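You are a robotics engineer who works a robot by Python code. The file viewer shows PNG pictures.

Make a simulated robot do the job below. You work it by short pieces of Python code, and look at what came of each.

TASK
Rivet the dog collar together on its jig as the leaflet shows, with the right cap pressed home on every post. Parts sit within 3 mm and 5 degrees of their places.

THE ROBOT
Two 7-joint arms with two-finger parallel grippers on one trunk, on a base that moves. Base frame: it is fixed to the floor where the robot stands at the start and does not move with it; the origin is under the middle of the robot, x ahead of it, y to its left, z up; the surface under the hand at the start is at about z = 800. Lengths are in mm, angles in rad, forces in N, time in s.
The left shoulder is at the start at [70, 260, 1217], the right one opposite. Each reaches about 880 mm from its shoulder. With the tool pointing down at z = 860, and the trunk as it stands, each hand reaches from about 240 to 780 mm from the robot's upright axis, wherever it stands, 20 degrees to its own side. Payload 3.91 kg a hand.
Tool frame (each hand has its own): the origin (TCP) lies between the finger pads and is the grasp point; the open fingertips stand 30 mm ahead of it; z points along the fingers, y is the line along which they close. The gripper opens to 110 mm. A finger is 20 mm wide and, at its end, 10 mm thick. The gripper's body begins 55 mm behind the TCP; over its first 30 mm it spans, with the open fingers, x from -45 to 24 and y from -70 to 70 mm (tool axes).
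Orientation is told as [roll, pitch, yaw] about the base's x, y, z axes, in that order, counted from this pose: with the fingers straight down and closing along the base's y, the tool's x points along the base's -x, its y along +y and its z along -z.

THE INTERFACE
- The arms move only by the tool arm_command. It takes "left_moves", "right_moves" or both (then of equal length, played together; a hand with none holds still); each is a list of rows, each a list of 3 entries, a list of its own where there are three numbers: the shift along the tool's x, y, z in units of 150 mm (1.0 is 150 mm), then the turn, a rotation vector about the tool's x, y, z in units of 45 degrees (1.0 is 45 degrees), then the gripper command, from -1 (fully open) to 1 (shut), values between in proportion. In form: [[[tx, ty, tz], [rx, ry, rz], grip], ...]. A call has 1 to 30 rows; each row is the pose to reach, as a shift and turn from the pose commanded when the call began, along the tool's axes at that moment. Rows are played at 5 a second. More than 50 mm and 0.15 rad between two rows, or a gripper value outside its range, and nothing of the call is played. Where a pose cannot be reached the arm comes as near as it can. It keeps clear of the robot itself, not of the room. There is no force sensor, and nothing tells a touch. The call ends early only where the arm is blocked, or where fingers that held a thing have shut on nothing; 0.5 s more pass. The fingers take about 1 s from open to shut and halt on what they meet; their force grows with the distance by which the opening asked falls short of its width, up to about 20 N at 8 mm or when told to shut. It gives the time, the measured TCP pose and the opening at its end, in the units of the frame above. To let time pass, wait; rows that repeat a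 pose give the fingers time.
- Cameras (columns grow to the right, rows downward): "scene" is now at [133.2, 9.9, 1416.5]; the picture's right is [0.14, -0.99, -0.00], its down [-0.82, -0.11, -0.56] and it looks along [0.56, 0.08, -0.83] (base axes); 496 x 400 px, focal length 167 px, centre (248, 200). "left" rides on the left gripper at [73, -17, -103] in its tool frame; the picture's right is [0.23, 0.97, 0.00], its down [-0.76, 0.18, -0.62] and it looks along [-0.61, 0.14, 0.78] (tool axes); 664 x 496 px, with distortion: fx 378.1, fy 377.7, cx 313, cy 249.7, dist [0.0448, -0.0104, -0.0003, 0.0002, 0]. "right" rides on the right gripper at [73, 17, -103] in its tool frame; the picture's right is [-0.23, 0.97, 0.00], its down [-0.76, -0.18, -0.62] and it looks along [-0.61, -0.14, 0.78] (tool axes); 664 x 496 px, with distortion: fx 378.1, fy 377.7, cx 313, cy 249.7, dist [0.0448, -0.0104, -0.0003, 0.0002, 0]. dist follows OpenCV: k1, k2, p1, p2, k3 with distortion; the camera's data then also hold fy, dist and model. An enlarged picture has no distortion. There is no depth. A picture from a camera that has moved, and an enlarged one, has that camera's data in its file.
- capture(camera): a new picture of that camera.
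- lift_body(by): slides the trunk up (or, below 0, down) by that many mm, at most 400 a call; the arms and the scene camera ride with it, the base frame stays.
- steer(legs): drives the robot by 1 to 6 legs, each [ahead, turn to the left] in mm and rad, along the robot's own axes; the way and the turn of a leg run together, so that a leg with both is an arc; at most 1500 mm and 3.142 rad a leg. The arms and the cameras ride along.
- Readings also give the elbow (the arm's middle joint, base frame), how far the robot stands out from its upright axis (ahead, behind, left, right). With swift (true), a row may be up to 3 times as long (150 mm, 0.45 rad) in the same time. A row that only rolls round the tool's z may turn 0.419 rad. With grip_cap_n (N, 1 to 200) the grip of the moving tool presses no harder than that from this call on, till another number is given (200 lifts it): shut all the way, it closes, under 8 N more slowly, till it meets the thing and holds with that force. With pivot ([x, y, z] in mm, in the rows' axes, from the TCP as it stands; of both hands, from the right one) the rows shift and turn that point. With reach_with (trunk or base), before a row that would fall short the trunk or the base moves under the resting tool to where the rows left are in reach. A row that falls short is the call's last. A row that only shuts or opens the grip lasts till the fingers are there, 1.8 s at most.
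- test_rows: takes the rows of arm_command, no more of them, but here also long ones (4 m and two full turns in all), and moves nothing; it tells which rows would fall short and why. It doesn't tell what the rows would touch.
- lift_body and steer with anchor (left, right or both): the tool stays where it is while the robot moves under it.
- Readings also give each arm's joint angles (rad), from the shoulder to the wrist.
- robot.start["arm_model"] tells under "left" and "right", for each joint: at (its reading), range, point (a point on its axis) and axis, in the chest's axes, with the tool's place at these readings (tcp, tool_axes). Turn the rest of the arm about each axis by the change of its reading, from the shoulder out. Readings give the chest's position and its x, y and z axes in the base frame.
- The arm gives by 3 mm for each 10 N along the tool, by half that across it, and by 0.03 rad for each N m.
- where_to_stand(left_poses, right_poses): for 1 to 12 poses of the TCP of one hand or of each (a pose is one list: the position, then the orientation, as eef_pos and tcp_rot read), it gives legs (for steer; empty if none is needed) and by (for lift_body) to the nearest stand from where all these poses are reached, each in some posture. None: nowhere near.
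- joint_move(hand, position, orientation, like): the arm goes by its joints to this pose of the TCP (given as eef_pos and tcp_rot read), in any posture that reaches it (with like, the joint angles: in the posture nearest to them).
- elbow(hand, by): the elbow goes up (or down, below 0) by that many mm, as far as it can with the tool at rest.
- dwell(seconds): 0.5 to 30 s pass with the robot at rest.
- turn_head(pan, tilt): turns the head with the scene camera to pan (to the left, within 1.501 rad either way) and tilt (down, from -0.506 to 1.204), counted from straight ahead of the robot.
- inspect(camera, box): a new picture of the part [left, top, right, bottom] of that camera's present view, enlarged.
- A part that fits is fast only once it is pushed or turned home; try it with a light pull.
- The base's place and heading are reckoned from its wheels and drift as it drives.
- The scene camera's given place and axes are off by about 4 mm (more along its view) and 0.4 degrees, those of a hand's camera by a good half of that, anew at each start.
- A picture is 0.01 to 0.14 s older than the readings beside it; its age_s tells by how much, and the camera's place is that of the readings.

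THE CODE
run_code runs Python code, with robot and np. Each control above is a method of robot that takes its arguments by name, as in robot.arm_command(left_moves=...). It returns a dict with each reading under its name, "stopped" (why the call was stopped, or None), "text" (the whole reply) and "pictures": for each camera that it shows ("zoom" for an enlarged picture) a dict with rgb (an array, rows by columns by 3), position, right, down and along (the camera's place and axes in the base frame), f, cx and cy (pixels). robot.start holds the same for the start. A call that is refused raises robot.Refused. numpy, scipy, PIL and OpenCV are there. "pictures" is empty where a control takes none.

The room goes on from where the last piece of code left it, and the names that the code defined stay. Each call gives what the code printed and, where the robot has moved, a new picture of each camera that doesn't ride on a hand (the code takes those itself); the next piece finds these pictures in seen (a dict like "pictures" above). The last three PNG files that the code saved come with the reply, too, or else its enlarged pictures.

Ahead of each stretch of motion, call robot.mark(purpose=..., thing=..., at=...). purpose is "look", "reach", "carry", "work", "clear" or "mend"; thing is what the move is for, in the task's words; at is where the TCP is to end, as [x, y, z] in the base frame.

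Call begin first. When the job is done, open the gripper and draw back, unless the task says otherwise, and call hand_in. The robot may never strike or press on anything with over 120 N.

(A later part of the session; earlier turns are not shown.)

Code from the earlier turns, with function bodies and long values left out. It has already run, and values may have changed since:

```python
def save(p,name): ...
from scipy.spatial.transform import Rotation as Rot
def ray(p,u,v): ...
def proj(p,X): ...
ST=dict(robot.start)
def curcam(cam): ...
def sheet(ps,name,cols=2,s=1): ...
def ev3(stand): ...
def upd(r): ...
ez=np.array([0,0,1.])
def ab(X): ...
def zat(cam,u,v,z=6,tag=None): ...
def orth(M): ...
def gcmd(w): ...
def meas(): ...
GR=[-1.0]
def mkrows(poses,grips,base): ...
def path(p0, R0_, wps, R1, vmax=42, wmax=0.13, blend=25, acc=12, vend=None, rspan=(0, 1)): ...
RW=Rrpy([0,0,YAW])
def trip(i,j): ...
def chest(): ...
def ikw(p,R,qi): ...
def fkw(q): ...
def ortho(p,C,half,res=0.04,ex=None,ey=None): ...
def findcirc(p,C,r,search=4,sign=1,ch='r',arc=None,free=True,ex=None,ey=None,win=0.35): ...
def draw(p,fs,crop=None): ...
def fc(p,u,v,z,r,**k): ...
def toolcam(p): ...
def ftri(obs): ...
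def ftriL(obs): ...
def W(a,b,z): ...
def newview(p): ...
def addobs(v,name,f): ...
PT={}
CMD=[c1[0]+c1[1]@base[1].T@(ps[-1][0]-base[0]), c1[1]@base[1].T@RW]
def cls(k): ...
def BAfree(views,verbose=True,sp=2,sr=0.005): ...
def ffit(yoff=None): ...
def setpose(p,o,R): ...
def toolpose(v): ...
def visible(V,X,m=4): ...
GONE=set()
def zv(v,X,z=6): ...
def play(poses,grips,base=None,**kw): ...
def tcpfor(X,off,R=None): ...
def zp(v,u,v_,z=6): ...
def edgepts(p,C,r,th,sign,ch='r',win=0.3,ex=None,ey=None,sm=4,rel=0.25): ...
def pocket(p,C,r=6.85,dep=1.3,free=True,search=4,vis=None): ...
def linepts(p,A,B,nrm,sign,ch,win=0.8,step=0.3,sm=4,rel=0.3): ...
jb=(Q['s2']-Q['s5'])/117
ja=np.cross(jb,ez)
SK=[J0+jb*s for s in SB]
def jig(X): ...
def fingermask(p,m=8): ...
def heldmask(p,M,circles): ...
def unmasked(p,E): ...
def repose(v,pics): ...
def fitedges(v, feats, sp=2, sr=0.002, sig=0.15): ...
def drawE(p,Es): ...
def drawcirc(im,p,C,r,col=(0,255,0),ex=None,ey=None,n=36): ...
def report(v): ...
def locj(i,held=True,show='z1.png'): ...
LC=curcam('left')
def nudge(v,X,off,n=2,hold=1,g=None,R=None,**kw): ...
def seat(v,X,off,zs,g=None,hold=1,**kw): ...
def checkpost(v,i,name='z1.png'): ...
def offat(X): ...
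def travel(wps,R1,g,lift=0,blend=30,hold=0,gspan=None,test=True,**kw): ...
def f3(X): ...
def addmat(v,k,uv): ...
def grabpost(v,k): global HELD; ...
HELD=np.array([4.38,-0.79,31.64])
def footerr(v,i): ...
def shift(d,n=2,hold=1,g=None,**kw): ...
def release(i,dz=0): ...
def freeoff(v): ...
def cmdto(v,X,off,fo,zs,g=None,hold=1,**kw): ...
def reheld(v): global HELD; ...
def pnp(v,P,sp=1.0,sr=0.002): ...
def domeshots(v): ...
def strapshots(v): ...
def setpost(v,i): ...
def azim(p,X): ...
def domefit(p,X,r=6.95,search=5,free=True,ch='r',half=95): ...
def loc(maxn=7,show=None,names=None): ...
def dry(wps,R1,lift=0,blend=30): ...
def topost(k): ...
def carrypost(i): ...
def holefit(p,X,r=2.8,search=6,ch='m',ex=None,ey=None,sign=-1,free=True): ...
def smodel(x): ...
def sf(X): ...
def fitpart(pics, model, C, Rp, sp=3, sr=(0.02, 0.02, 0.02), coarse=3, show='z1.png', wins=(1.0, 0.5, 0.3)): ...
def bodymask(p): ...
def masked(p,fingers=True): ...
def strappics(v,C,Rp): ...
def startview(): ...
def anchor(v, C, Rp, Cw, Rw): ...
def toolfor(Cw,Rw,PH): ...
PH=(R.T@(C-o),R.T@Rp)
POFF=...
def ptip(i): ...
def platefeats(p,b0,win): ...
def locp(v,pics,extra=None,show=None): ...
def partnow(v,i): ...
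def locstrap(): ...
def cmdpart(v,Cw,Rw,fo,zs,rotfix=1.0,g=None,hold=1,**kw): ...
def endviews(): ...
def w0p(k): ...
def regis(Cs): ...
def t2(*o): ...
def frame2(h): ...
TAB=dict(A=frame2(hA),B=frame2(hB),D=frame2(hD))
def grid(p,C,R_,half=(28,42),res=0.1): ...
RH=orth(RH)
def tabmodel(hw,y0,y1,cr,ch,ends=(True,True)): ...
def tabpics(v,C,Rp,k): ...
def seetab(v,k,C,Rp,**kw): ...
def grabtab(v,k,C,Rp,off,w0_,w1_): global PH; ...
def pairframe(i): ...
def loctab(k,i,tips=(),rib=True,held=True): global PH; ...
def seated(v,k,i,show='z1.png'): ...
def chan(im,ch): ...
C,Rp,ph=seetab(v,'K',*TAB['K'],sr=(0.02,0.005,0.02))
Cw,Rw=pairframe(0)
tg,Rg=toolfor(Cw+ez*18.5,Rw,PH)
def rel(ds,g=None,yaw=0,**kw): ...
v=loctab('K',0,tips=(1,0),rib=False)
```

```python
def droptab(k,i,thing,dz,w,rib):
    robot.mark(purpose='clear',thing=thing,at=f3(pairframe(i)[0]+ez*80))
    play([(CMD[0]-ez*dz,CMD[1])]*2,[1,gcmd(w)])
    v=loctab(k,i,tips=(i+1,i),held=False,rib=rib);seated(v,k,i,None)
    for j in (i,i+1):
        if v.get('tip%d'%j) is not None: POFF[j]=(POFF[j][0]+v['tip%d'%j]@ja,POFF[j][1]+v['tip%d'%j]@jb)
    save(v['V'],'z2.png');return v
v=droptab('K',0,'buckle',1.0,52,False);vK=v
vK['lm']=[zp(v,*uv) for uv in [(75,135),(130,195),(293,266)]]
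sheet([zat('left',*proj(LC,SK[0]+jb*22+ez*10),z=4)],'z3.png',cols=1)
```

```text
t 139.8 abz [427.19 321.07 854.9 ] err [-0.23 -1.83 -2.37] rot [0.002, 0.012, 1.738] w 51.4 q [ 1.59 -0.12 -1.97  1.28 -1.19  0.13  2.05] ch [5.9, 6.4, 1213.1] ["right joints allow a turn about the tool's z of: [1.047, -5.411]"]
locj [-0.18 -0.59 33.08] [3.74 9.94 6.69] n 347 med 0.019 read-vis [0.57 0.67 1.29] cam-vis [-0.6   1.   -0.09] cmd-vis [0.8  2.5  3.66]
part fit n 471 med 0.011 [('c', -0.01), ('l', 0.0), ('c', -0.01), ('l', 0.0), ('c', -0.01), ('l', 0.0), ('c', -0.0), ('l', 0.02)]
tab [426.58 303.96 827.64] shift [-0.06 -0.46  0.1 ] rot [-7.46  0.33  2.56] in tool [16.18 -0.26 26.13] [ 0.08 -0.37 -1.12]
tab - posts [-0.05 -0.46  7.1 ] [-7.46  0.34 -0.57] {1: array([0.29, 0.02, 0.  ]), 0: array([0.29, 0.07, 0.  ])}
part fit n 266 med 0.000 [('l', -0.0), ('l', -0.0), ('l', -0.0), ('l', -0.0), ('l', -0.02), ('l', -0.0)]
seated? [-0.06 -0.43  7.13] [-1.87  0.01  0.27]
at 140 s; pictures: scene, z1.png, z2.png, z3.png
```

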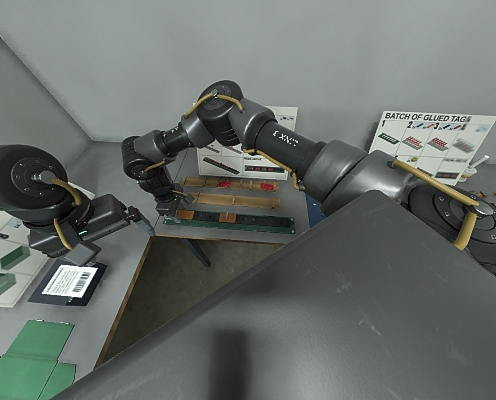

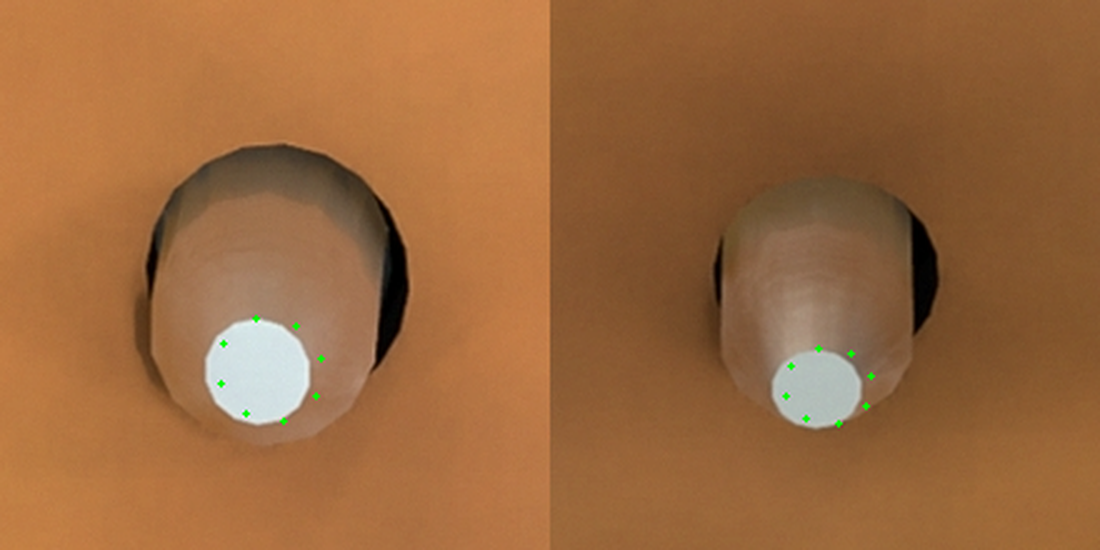

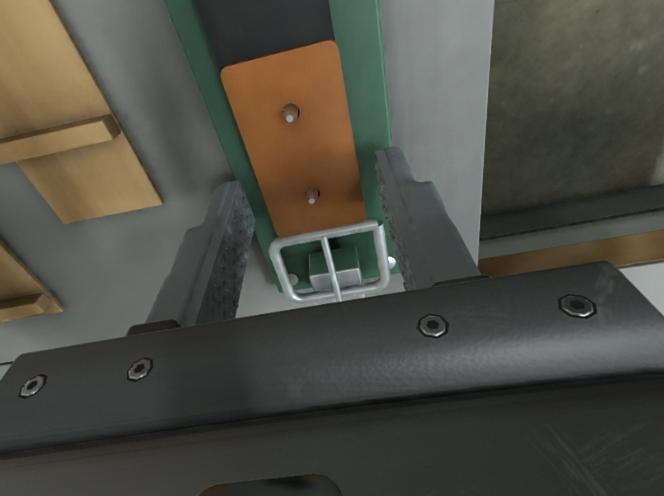

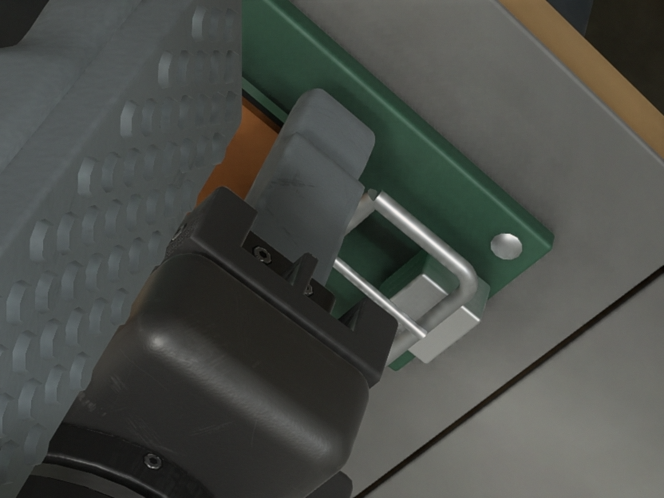

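```python
tg,Rg=toolfor(*TAB['B'],(np.array([8,-0.75,25.8]),RH));n_=TAB['B'][1][:,2]
robot.mark(purpose='reach',thing='red plate',at=f3(tg))
travel([tg+n_*45,tg+n_*9],Rg,gcmd(45),lift=38,blend=22,gspan=(0.3,0.6),rspan=(0.1,0.85))
v=startview();C,Rp,ph=seetab(v,'B',*TAB['B'],sr=(0.02,0.005,0.02));save(v['V'],'z2.png')
def thick(v,C,Rp):
    p=v['pics'][0];X=C+Rp@[0,-16,-3]
    f=findcirc(p,X,2.935,search=0,sign=-1,arc=[40,140],free=False,ex=Rp[:,0],ey=Rp[:,1],win=0.5,ch='rgl');o_,d_=ray(p,*f['uv']);ol=Rp.T@(o_-C);dl=Rp.T@d_;print('thick',(ol+dl*(-16-ol[1])/dl[1]))
thick(v,C,Rp)
```

```text
t 142.7 abz [607.27 190.22 843.6 ] err [ 0.91 -1.39 -2.08] rot [0.001, 0.262, 1.777] w 44.3 q [ 1.62  0.04 -2.29  1.02 -1.24  0.41  1.57] ch [5.8, 6.1, 1213.0] ["right joints allow a turn about the tool's z of: [1.571, -4.712]"]
part fit n 746 med 0.010 [('c', -0.01), ('l', 0.0), ('c', -0.01), ('l', -0.02), ('l', 0.0), ('c', -0.01), ('l', 0.0), ('l', 0.0), ('c', -0.01), ('l', 0.0), ('l', 0.04)]
tab [605.02 173.44 811.61] shift [-0.99 -0.31  0.43] rot [-253.35   -2.51   49.8 ] in tool [ 8.51  2.02 33.7 ] [2.53 2.28 6.73]
thick [ -0.03 -16.    -3.03]
at 143 s; pictures: scene, z1.png, z2.png
```

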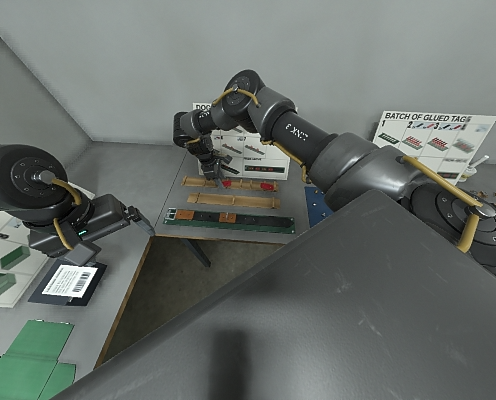

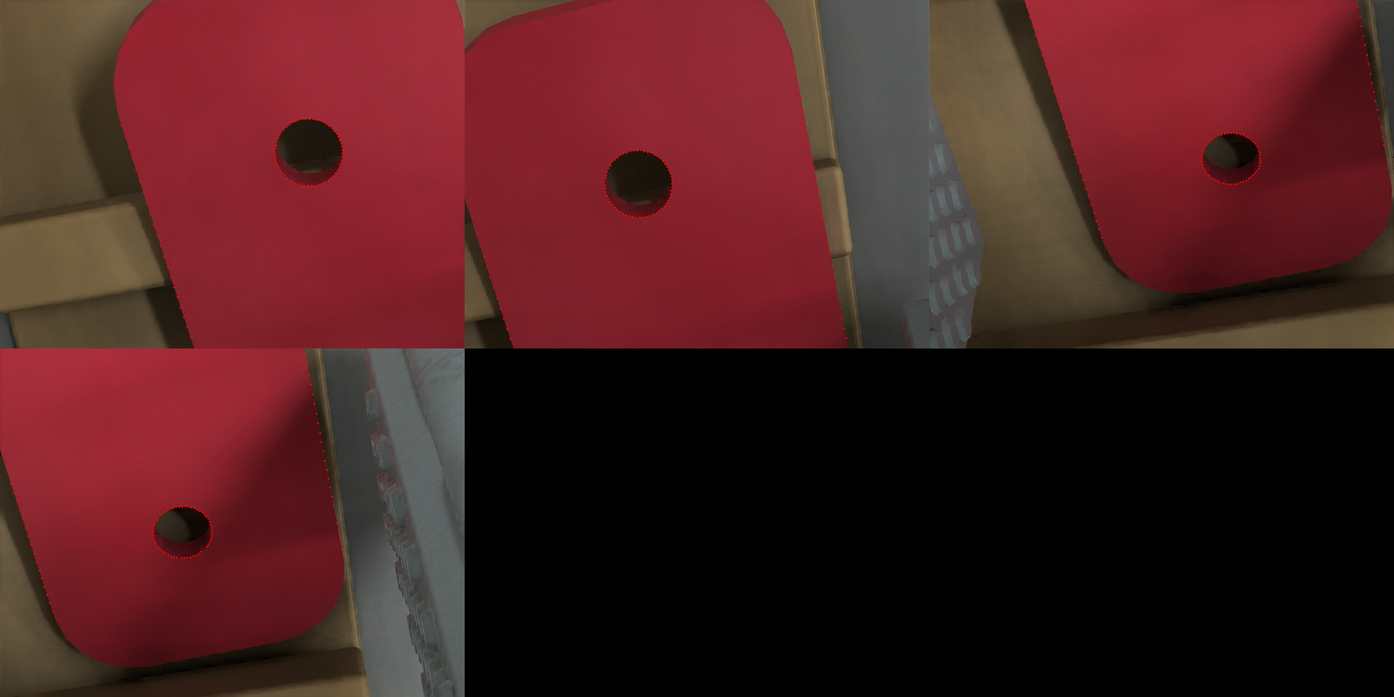

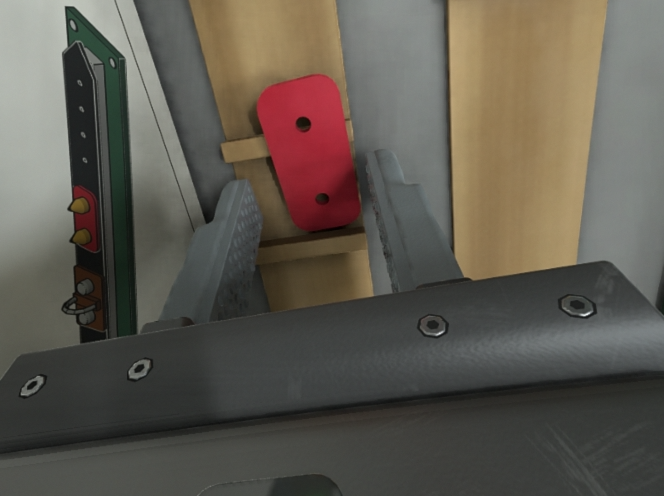

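```python
v=grabtab(v,'B',C,Rp,[9,-0.75,25.6],44,38)
assert 24<PH[0][2]<27.3 and 28<ST['right_gripper_width']<31
POFF[2]=(0.4,-0.5);POFF[3]=(0.4,-0.5)
Cw,Rw=pairframe(2);tg,Rg=toolfor(Cw+ez*18-jb*0.7,Rw,PH);robot.mark(purpose='carry',thing='red plate',at=f3(tg-ez*10))
dp=offat(tg)[0]
travel([CMD[0]-dp+ez*48-jb*7,tg+ez*20,tg],Rg,1,blend=20,hold=1,vmax=35,acc=8,rspan=(0.12,0.85))
v=loctab('B',2,rib=False);save(v['V'],'z2.png')
```

```text
t 144.1 abz [603.88 188.9  836.2 ] err [-0.06  0.3   2.1 ] rot [0.006, 0.26, 1.781] w 29.3 q [ 1.61  0.05 -2.29  1.02 -1.23  0.39  1.57] ch [5.8, 6.2, 1213.0] ["right joints allow a turn about the tool's z of: [1.571, -4.712]"]
part fit n 536 med 0.010 [('c', -0.01), ('l', 0.0), ('c', -0.01), ('l', 0.0), ('l', 0.02), ('c', -0.01), ('l', 0.02), ('c', -0.01), ('l', 0.01)]
tab [603.8  173.66 812.78] shift [-0.02 -0.6   0.24] rot [-255.67   -3.1    47.06] in tool [ 9.64 -0.71 25.52] [-0.43  0.85 -0.12]
t 146.9 abz [426.6  230.73 865.6 ] err [ 0.45  0.9  -1.42] rot [0.006, 0.007, 1.731] w 29.3 q [ 1.65  0.11 -1.99  1.73 -1.16  0.01  2.25] ch [5.9, 6.1, 1213.4] ["right joints allow a turn about the tool's z of: [0.873, -5.411]"]
locj [  0.46 -91.94  44.85] [9.17 3.82 1.11] n 309 med 0.000 read-vis [1.09 1.67 0.22] cam-vis [-0.92 -0.01 -0.43] cmd-vis [0.63 0.78 1.64]
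part fit n 562 med 0.019 [('c', -0.02), ('l', 0.0), ('c', -0.02), ('l', 0.0), ('l', 0.04), ('c', -0.01), ('l', -0.02), ('c', -0.01), ('l', -0.02)]
tab [425.8  219.48 839.63] shift [-0.01  0.16 -0.26] rot [ 5.47 10.13 -3.72] in tool [ 9.48 -0.7  25.78] [ 6.9   3.97 -1.78]
tab - posts [ 0.53 -0.01 19.09] [ 5.47 10.13 -3.72] {}
at 147 s; pictures: scene, z1.png, z2.png
```

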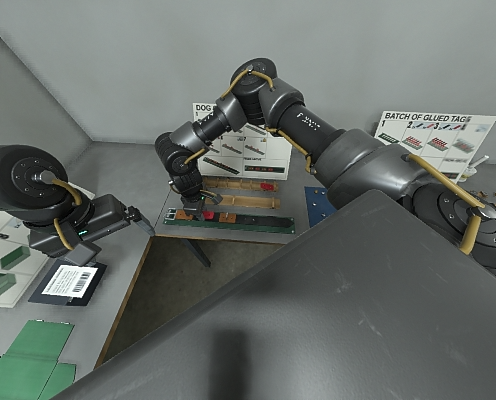

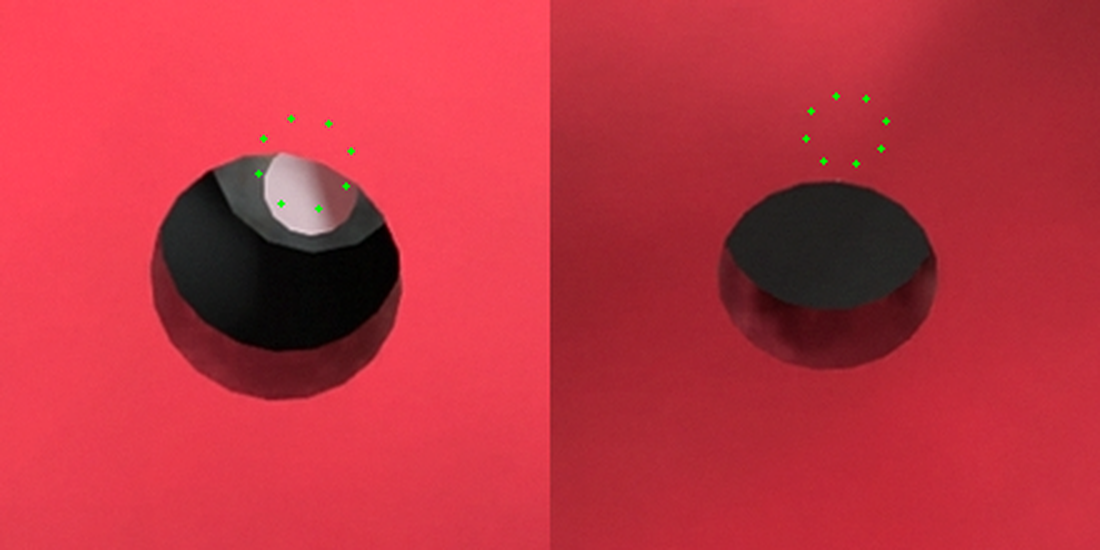

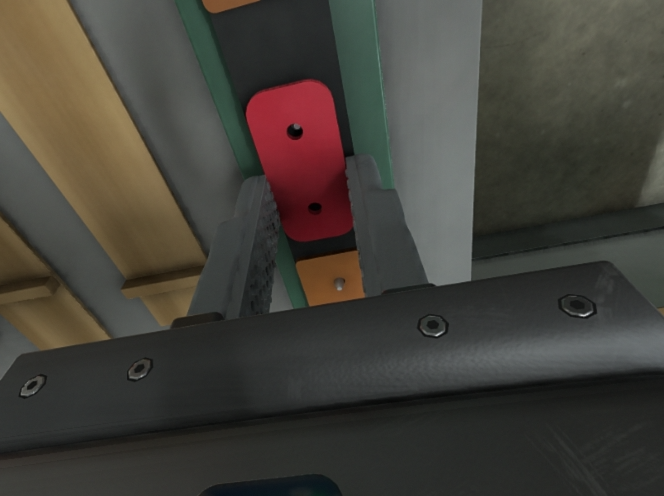

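```python
rel([(-0.35,0.65,z) for z in (-1.5,-3.3,-5.3,-7.7,-9.9)],yaw=0.002)
v=loctab('B',2,tips=(3,2,1),rib=False);v['contact']=True
```

```text
t 148.3 abz [425.23 229.35 855.9 ] err [-0.58 -1.14 -1.22] rot [0.0, 0.004, 1.732] w 29.3 q [ 1.62  0.1  -2.    1.72 -1.15 -0.01  2.24] ch [5.6, 5.9, 1213.5] ["right joints allow a turn about the tool's z of: [0.873, -5.411]"]
locj [ -0.75 -92.3   34.72] [ 1.98 -2.89  1.87] n 340 med 0.018 read-vis [0.93 0.63 0.65] cam-vis [ 0.15 -0.87 -0.24] cmd-vis [1.51 1.77 1.87]
part fit n 356 med 0.020 [('c', -0.01), ('l', -0.02), ('c', -0.01), ('l', -0.02), ('l', 0.04), ('c', 0.01), ('l', -0.04), ('c', -0.01), ('l', -0.04)]
tab [424.79 219.31 829.42] shift [ 0.02  0.   -0.01] rot [12.41  6.46 -3.2 ] in tool [ 9.47 -0.71 25.8 ] [ 7.12  7.47 -2.09]
tab - posts [-0.47 -0.2   8.89] [12.41  6.46 -3.2 ] {3: array([-0.09,  0.01,  0.  ]), 2: array([-0.07, -0.04,  0.  ]), 1: None}
at 148 s; pictures: scene, z1.png
```

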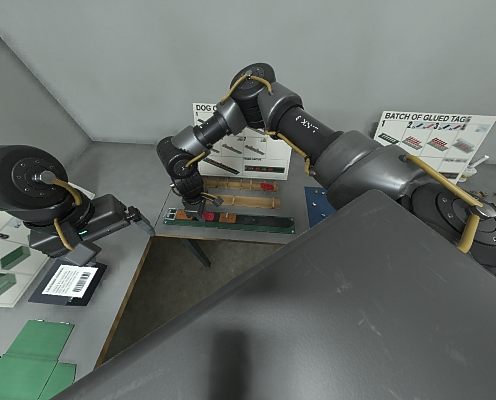

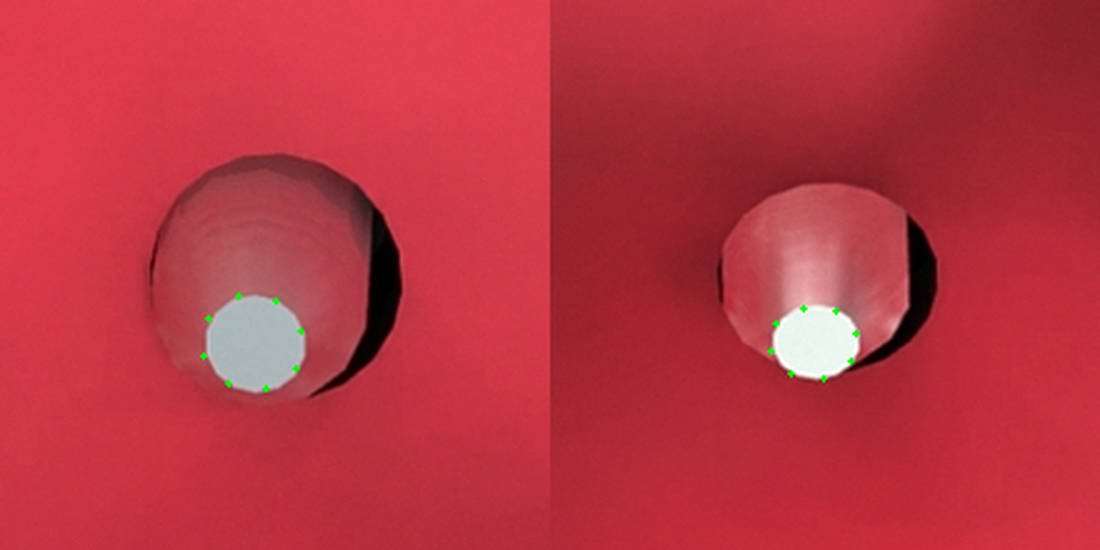

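```python
def droptab(k,i,thing,dz,w,rib):
    robot.mark(purpose='clear',thing=thing,at=f3(pairframe(i)[0]+ez*80))
    if dz>0.3: play([(CMD[0]-ez*dz,CMD[1])]*2,[1,gcmd(w)])
    else: play([tuple(CMD)],gcmd(w))
    v=loctab(k,i,tips=(i+1,i),held=False,rib=rib);seated(v,k,i,None)
    for j in (i,i+1):
        if v.get('tip%d'%j) is not None: POFF[j]=(POFF[j][0]+v['tip%d'%j]@ja,POFF[j][1]+v['tip%d'%j]@jb)
    save(v['V'],'z3.png');return v
v=droptab('B',2,'red plate',0,45,False);vB=v;vB['lm']=[zp(v,235,20)]
assert v['e'][2]<7.6
tg,Rg=toolfor(*TAB['A'],(np.array([-7,-0.75,25.8]),RH));n_=TAB['A'][1][:,2]
robot.mark(purpose='reach',thing='red plate',at=f3(tg))
travel([tg+n_*45,tg+n_*9],Rg,gcmd(45),lift=42,blend=22,rspan=(0.1,0.85))
v=startview();C,Rp,ph=seetab(v,'A',*TAB['A'],sr=(0.02,0.005,0.02));save(v['V'],'z2.png')
```

```text
t 149.5 abz [424.02 228.86 854.1 ] err [-1.78 -1.63 -3.02] rot [0.001, 0.002, 1.732] w 45.2 q [ 1.63  0.1  -2.02  1.72 -1.13 -0.01  2.24] ch [7.0, 6.6, 1216.1] ["right joints allow a turn about the tool's z of: [0.873, -5.411]"]
locj [ -0.61 -92.47  33.42] [ 3.2  -2.38  1.85] n 380 med 0.019 read-vis [-0.41  0.31  0.15] cam-vis [-0.74  0.44  0.04] cmd-vis [1.38 1.94 3.17]
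part fit n 450 med 0.011 [('c', -0.02), ('l', -0.0), ('c', -0.01), ('l', -0.02), ('l', 0.01), ('c', -0.02), ('l', -0.0), ('l', 0.0), ('c', -0.01), ('l', -0.0), ('l', 0.02)]
tab [424.55 219.29 828.05] shift [-0.72 -0.21  0.52] rot [-9.51  4.64 -2.98] in tool [ 9.32 -0.36 25.87] [-14.29   4.42  -1.84]
tab - posts [-0.71 -0.23  7.52] [-9.51  4.64 -2.98] {3: array([-0.12,  0.02,  0.  ]), 2: array([-0.09, -0.05,  0.  ])}
part fit n 287 med 0.001 [('l', 0.0), ('l', 0.0), ('l', -0.0), ('l', -0.0), ('l', 0.0), ('l', -0.02), ('l', -0.0), ('l', -0.0), ('l', 0.0), ('l', -0.0)]
seated? [-0.72 -0.14  7.45] [-3.46 -0.1  -2.12]
t 153.5 abz [603.72 -34.95 846.2 ] err [ 0.2   0.07 -0.39] rot [-0.002, -0.246, 1.737] w 45.2 q [ 1.66  1.06 -2.13  1.94 -0.85 -0.11  1.44] ch [7.0, 6.5, 1213.6] ["right joints allow a turn about the tool's z of: [1.571, -4.538]"]
part fit n 809 med 0.010 [('c', -0.02), ('l', 0.0), ('c', -0.02), ('l', 0.0), ('l', -0.0), ('c', -0.01), ('l', 0.0), ('l', 0.02), ('c', -0.01), ('l', -0.0), ('l', 0.0)]
tab [602.06 -19.81 812.51] shift [-0.98  0.77  0.57] rot [238.74   0.81   0.45] in tool [-6.26  0.45 35.71] [-14.29   3.81  -2.73]
at 153 s; pictures: scene, z3.png, z1.png, z2.png
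```

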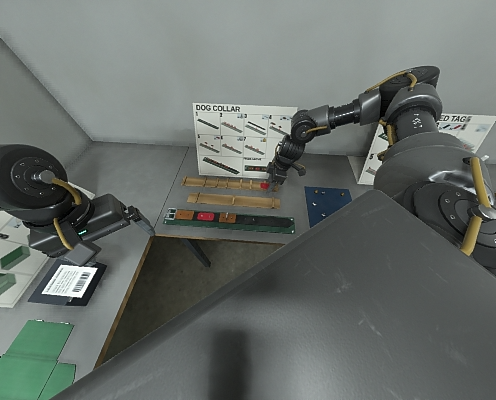

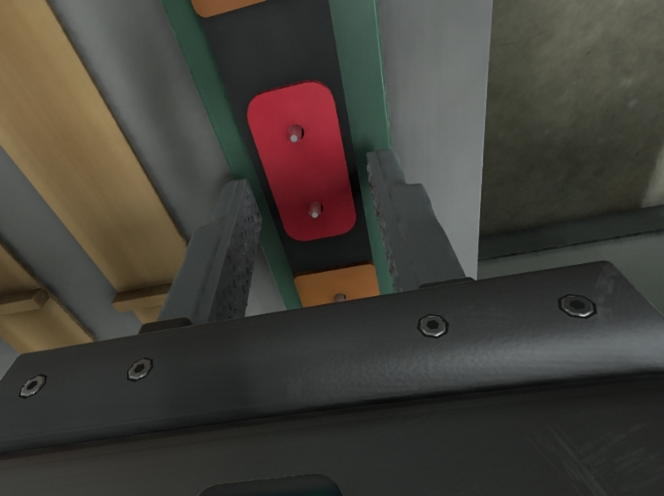

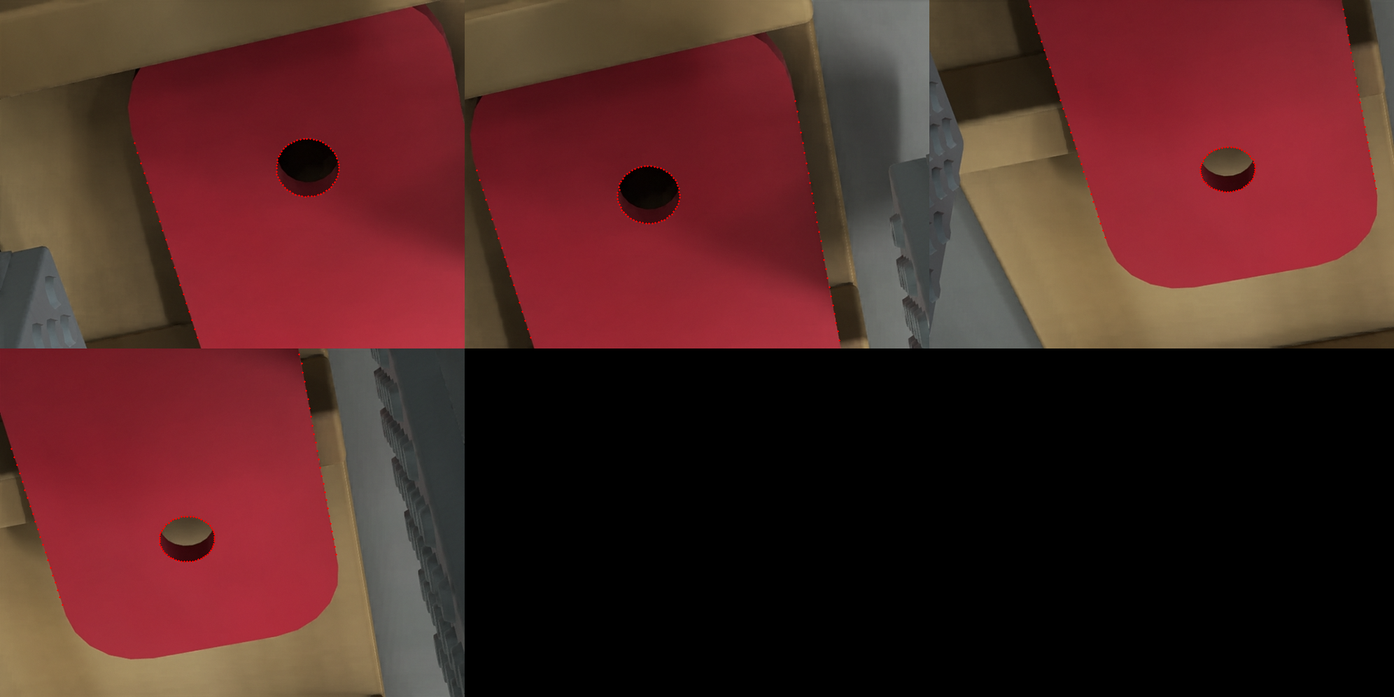

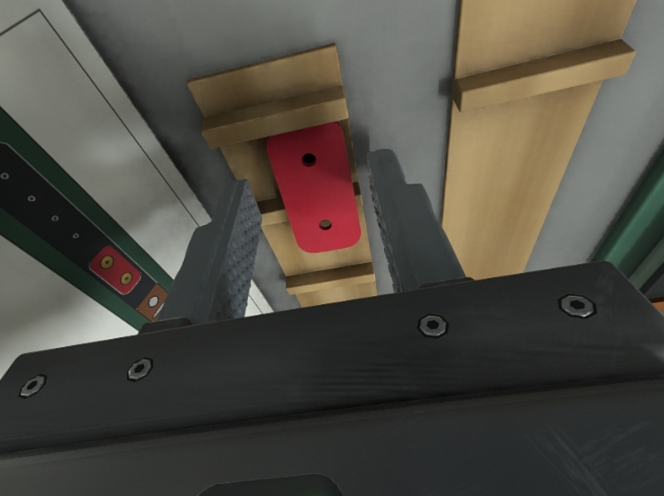

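```python
v=grabtab(v,'A',C,Rp,[-7,-0.75,25.8],45,38)
assert 24<PH[0][2]<27.3 and 28<ST['right_gripper_width']<31
Cw,Rw=pairframe(6);tg,Rg=toolfor(Cw+ez*17.5-jb*0.5,Rw,PH);robot.mark(purpose='carry',thing='red plate',at=f3(tg-ez*9))
dp=offat(tg)[0]
travel([CMD[0]-dp+ez*48+jb*7,tg+ez*20,tg],Rg,1,blend=20,hold=1,vmax=35,acc=8,rspan=(0.12,0.85))
v=loctab('A',6,rib=False);save(v['V'],'z2.png')
```

```text
t 154.8 abz [602.11 -34.86 834.9 ] err [ 0.93 -2.21 -1.05] rot [0.009, -0.228, 1.733] w 29.4 q [ 1.63  1.04 -2.13  1.92 -0.85 -0.11  1.44] ch [7.0, 6.5, 1213.6] ["right joints allow a turn about the tool's z of: [1.571, -4.538]"]
part fit n 548 med 0.010 [('c', -0.01), ('l', 0.04), ('c', -0.01), ('l', 0.02), ('c', -0.01), ('l', 0.0), ('c', -0.01), ('l', 0.0)]
tab [602.37 -19.97 811.74] shift [0.11 0.81 1.31] rot [237.99   9.09  -3.82] in tool [-8.09 -0.84 24.71] [ 3.83 -0.91 -5.76]
t 157.9 abz [423.64  40.83 863.4 ] err [ 0.89 -1.49 -2.2 ] rot [0.004, 0.007, 1.736] w 29.4 q [ 1.67  0.49 -2.1   2.33 -1.15 -0.26  2.39] ch [7.2, 6.5, 1213.6] ["right joints allow a turn about the tool's z of: [0.524, -5.236]"]
locj [   1.14 -280.67   42.21] [6.92 4.63 5.44] n 307 med 0.000 read-vis [1.06 0.48 0.66] cam-vis [ 0.95 -0.09 -0.14] cmd-vis [0.16 1.97 2.86]
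part fit n 480 med 0.010 [('c', -0.02), ('l', 0.02), ('c', -0.01), ('l', 0.02), ('c', -0.01), ('l', -0.0), ('c', -0.01), ('l', 0.02)]
tab [423.35  48.29 838.01] shift [-0.   -0.02  0.02] rot [ 1.63  1.83 -3.26] in tool [-8.07 -0.84 24.69] [ 3.89 -2.08 -5.68]
tab - posts [ 1.35 -1.29 17.48] [ 1.63  1.83 -2.5 ] {}
at 158 s; pictures: scene, z1.png, z2.png
```

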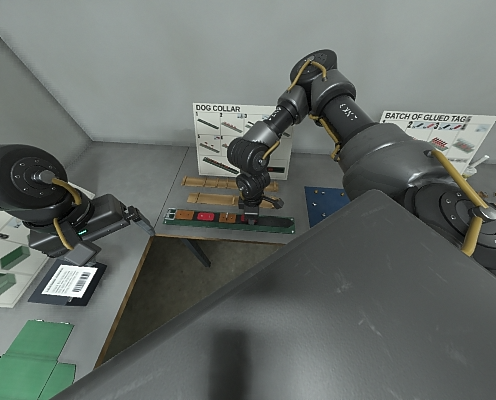

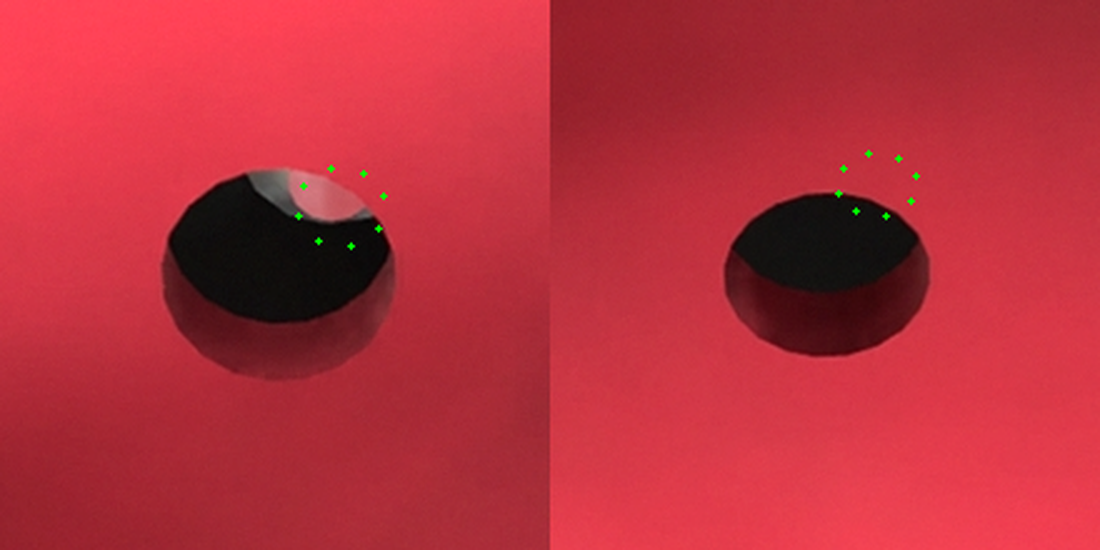

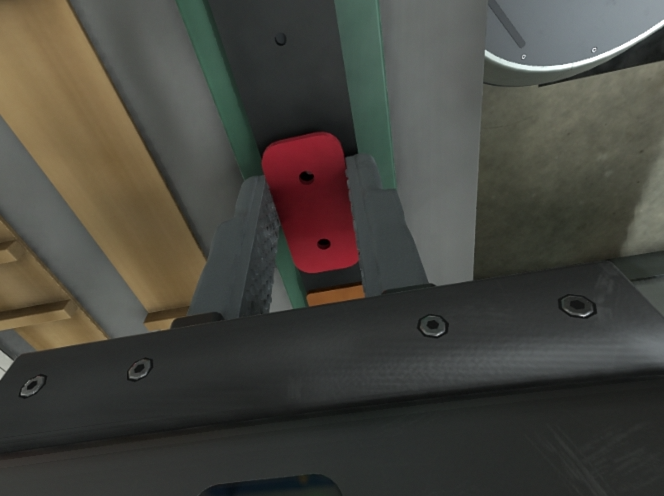

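```python
rel([(-0.95,0.4,z) for z in (-0.4,-1.5,-3.3,-5.6,-7.6)])
v=loctab('A',6,tips=(7,6),rib=False);v['contact']=True
```

```text
t 159.2 abz [423.04  42.56 856.  ] err [ 1.23 -0.18 -2.  ] rot [0.004, 0.007, 1.736] w 29.4 q [ 1.65  0.49 -2.11  2.32 -1.15 -0.28  2.38] ch [6.9, 6.7, 1213.6] ["right joints allow a turn about the tool's z of: [0.524, -5.236]"]
locj [  -0.24 -279.82   35.76] [6.96 2.32 7.23] n 343 med 0.018 read-vis [ 1.82  1.34 -0.3 ] cam-vis [ 0.2   0.19 -1.73] cmd-vis [0.59 1.52 1.7 ]
part fit n 401 med 0.010 [('c', -0.01), ('l', 0.02), ('c', -0.01), ('l', 0.0), ('c', -0.01), ('l', 0.0), ('c', -0.01), ('l', 0.02)]
tab [421.95  49.13 831.7 ] shift [-0.02 -0.09  0.12] rot [ 2.93  0.53 -1.63] in tool [-7.98 -0.81 24.57] [ 2.88 -3.43 -5.84]
tab - posts [-0.07 -0.48 11.17] [ 2.93  0.53 -0.86] {7: array([0.02, 0.03, 0.  ]), 6: array([ 0.01, -0.03,  0.  ])}
at 159 s; pictures: scene, z1.png
```

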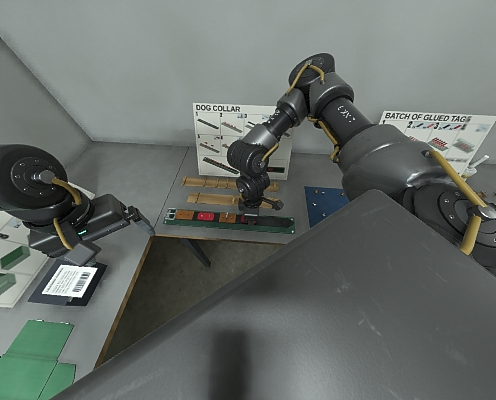

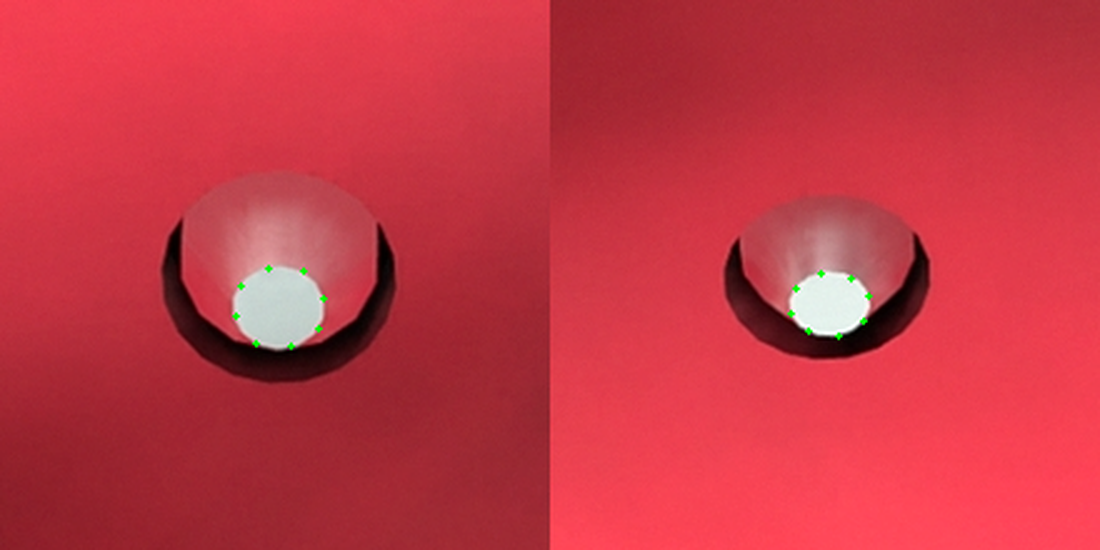

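```python
robot.mark(purpose='clear',thing='red plate',at=f3(Cw+ez*80))
P_=(CMD[0]-ez*1.2+jb*0.3,CMD[1]);play([P_,P_,P_],[1,1,gcmd(44)])
v=loctab('A',6,tips=(7,6),held=False,rib=False);seated(v,'A',6,'z2.png');vA=v;vA['lm']=[zp(v,280,41)]
for j in (6,7): POFF[j]=(POFF[j][0]+v['tip%d'%j]@ja,POFF[j][1]+v['tip%d'%j]@jb)
SC=curcam('scene');LC=curcam('left')
sheet([zat('left',*proj(LC,SK[0]+ez*8+jb*15)),zat('left',*proj(LC,(SK[2]+SK[3])/2+ez*8)),zat('scene',*proj(SC,SK[1]+ez*8)),zat('scene',*proj(SC,SK[5]+ez*8))],'z3.png',s=1.1)
```

```text
t 160.1 abz [421.72  42.59 855.4 ] err [-0.09 -0.44 -1.4 ] rot [0.005, 0.007, 1.736] w 44.3 q [ 1.65  0.49 -2.11  2.31 -1.15 -0.28  2.38] ch [7.0, 6.8, 1213.6] ["right joints allow a turn about the tool's z of: [0.524, -5.236]"]
locj [  -0.22 -279.24   34.43] [7.57 2.53 6.45] n 381 med 0.019 read-vis [0.47 0.79 0.44] cam-vis [ 0.06  0.49 -0.84] cmd-vis [0.56 1.24 1.84]
part fit n 439 med 0.018 [('c', -0.02), ('l', -0.0), ('l', 0.0), ('c', -0.01), ('l', -0.0), ('l', -0.02), ('c', 0.0), ('l', -0.0), ('l', 0.02), ('c', 0.01), ('l', 0.02), ('l', 0.02)]
tab [422.48  49.53 827.89] shift [ 0.46 -0.08  0.36] rot [-3.46 -5.72  5.73] in tool [-7.81 -1.34 27.04] [ -3.32 -10.28   2.28]
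tab - posts [ 0.46 -0.07  7.36] [-3.45 -5.72  6.49] {7: array([0.1 , 0.14, 0.  ]), 6: array([ 0.04, -0.02,  0.  ])}
part fit n 400 med 0.000 [('l', 0.0), ('l', 0.0), ('l', -0.0), ('l', 0.0), ('l', -0.02), ('l', -0.0), ('l', -0.0), ('l', 0.0), ('l', -0.0), ('l', 0.0), ('l', 0.0), ('l', 0.02), ('l', -0.0)]
seated? [ 0.45 -0.02  7.48] [3.03 0.19 7.44]
at 160 s; pictures: scene, z1.png, z2.png, z3.png
```

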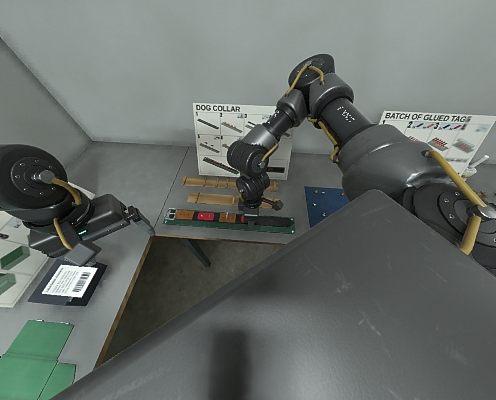

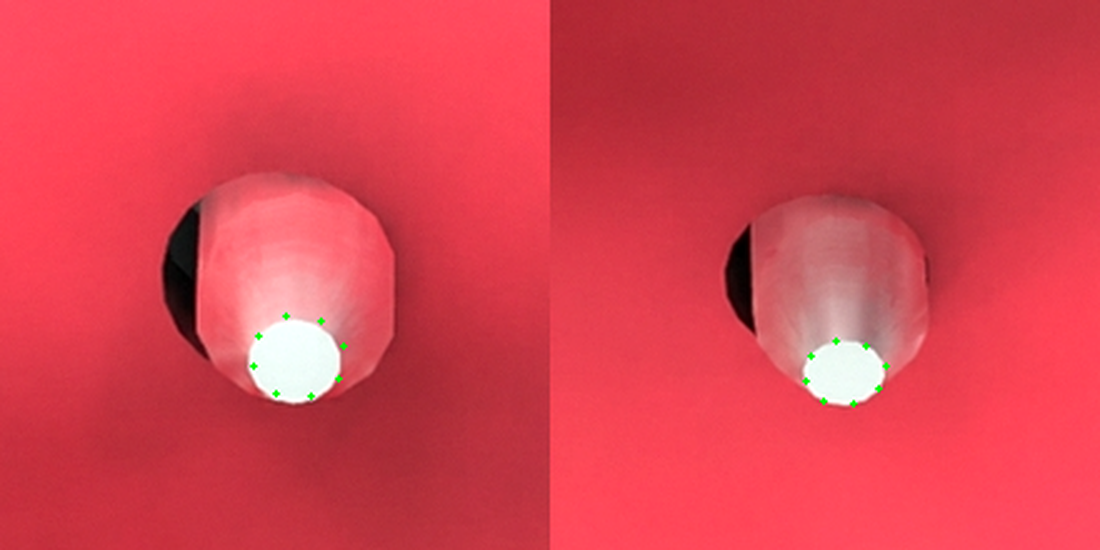

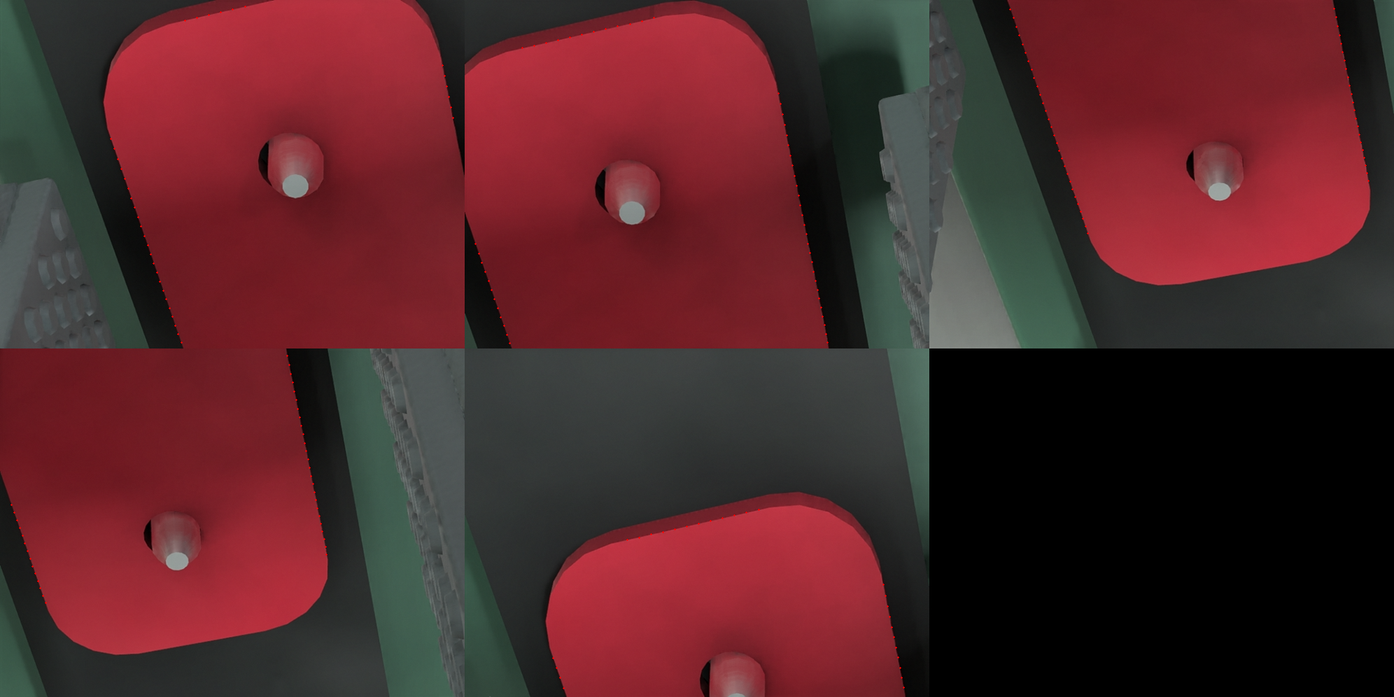

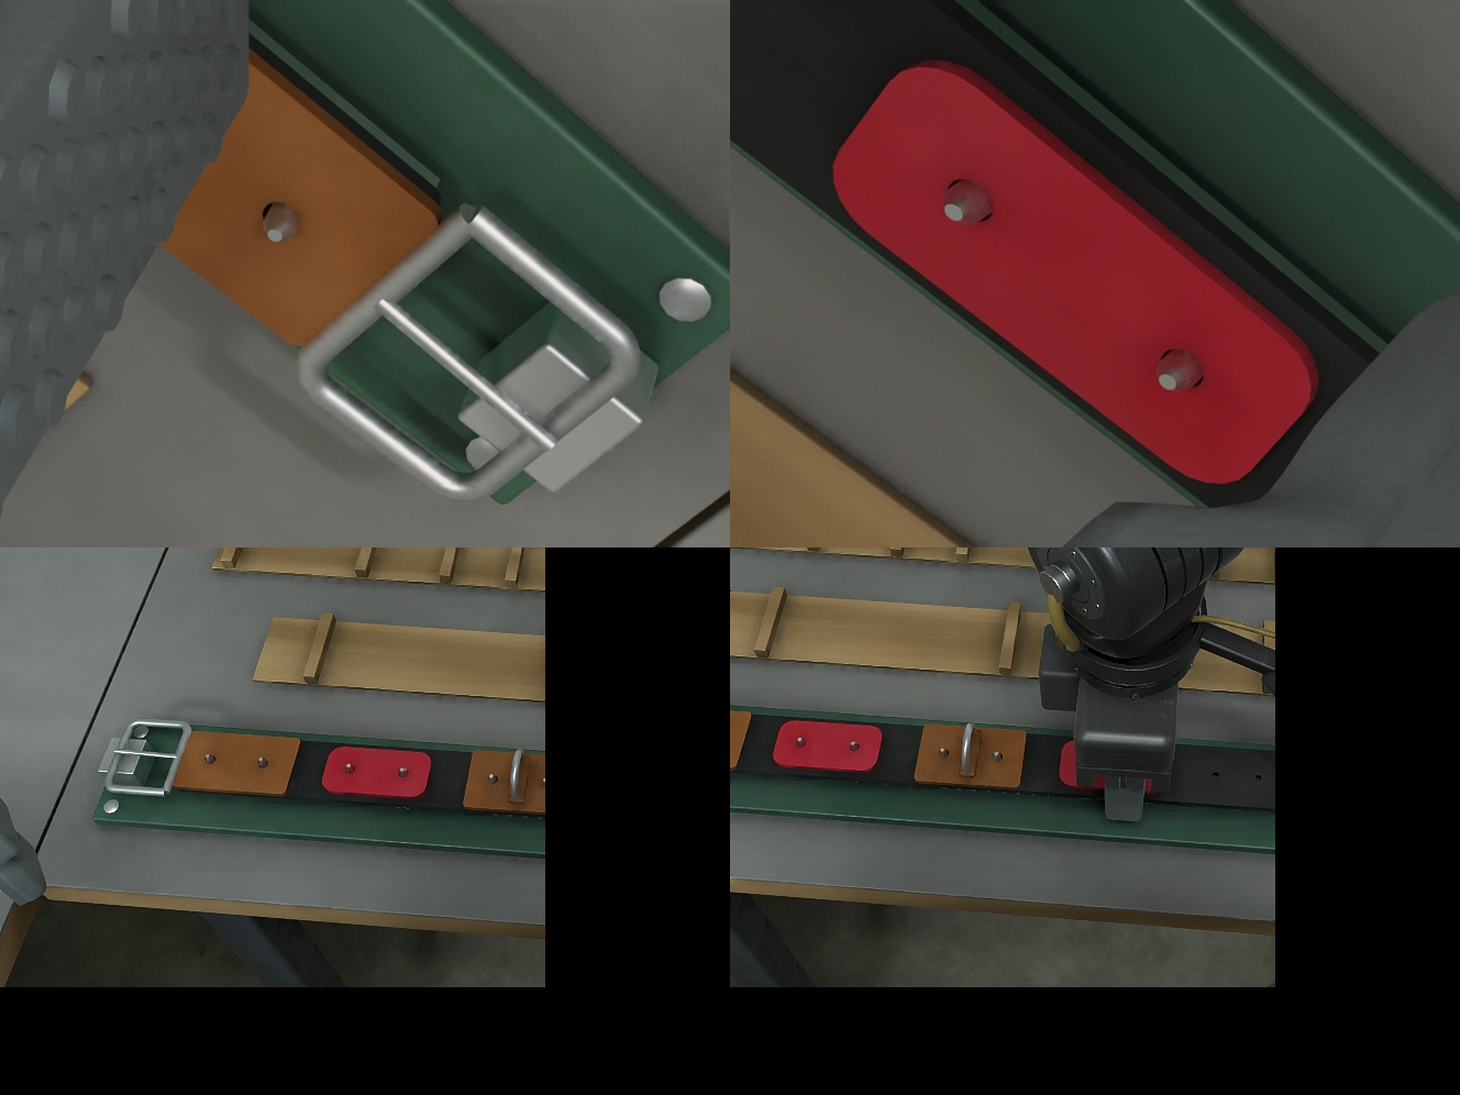

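```python
TABEND={}
def endA(i): return SK[i+1]+jb*(TABEND.get(i,-19 if i==0 else -15.8))+ez*4
def endpts(p,i,win=2.5): A=endA(i); return linepts(p,A-ja*6,A+ja*6,-jb,1,'rg',win=win,step=0.25)
def setend(v,i,p=None):
    p=p or zv(v,endA(i));E=endpts(p,i);TABEND[i]=float(np.median((E-SK[i+1])@jb));print('tab end',i,TABEND[i],np.std((E-SK[i+1])@jb).round(3))
setend(v,6)
def tocap(k,x,lift=55):
    tg=tcpfor(PT[k],[x,-0.75,30.5],RW);robot.mark(purpose='reach',thing='dome cap' if k[0]=='d' else 'spike cap',at=f3(tg-ez*4.5))
    travel([W(497,-120,885),tg+ez*32,tg],RW,gcmd(27),lift=lift,blend=25,gspan=(0.2,0.5))
    v=loc();o,R=toolpose(v);print('cap in tool',R.T@(PT[k]-o));return v
def grabcap(v,k,x):
    global HELD
    base=toolpose(v);tg=tcpfor(PT[k],[x,-0.75,25.9],base[1])
    play([(tg,base[1])]*3,[gcmd(24),gcmd(20),1],base)
    v=loc(names=[n for n in PT if n[:2]!=k]);GONE.add(k);o,R=toolpose(v);p=zv(v,PT[k]);t=R.T@(PT[k]-o);t[1]=-0.75
    f=findcirc(p,o+R@t,7.01,search=1.5,arc=[205,340],free=False)
    HELD=R.T@(f['C']-o);print('held rim',HELD,'q %.2f'%f['q'],'expected',t)
    sheet([draw(p,[f])],'z0.png',cols=1)
    assert 11.5<ST['right_gripper_width']<14.5
    return v
v=tocap('d1',0.6,lift=40);save(v['V'],'z1.png');v=grabcap(v,'d1',0.6)
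```

```text
tab end 6 -15.319999999999999 0.019
t 163.2 abz [ 524.46 -220.3   841.4 ] err [ 0.12 -0.9  -0.44] rot [-0.005, 0.0, 1.752] w 27.0 q [ 1.67  1.46 -2.15  2.23 -1.17 -0.29  1.32] ch [6.6, 5.5, 1213.7] ["right joints allow a turn about the tool's z of: [1.571, -4.189]"]
loc [ 524.6  -219.61  841.55] [-3.3  -3.92  3.49] ['d1', 'd2', 'c0t', 'c0', 'd0'] err px 0.60 read-vis [-0.14 -0.69 -0.15] cam-vis [ 0.22 -2.14 -0.01]
cap in tool [ 0.69  0.57 32.34]
t 164.5 abz [ 522.92 -219.82  835.6 ] err [-0.38 -0.14  0.5 ] rot [0.002, 0.0, 1.753] w 12.6 q [ 1.65  1.45 -2.15  2.22 -1.15 -0.29  1.31] ch [6.5, 6.0, 1213.7] ["right joints allow a turn about the tool's z of: [1.571, -4.189]"]
loc [ 523.26 -219.45  835.3 ] [ 0.41 -1.95  3.66] ['d2', 'c0t', 'c0', 'd0'] err px 0.53 read-vis [-0.34 -0.37  0.3 ] cam-vis [ 0.05 -0.26  0.37]
held rim [ 0.67 -0.73 26.1 ] q 0.82 expected [ 0.78 -0.75 26.1 ]
at 165 s; pictures: scene, z1.png, z0.png
```

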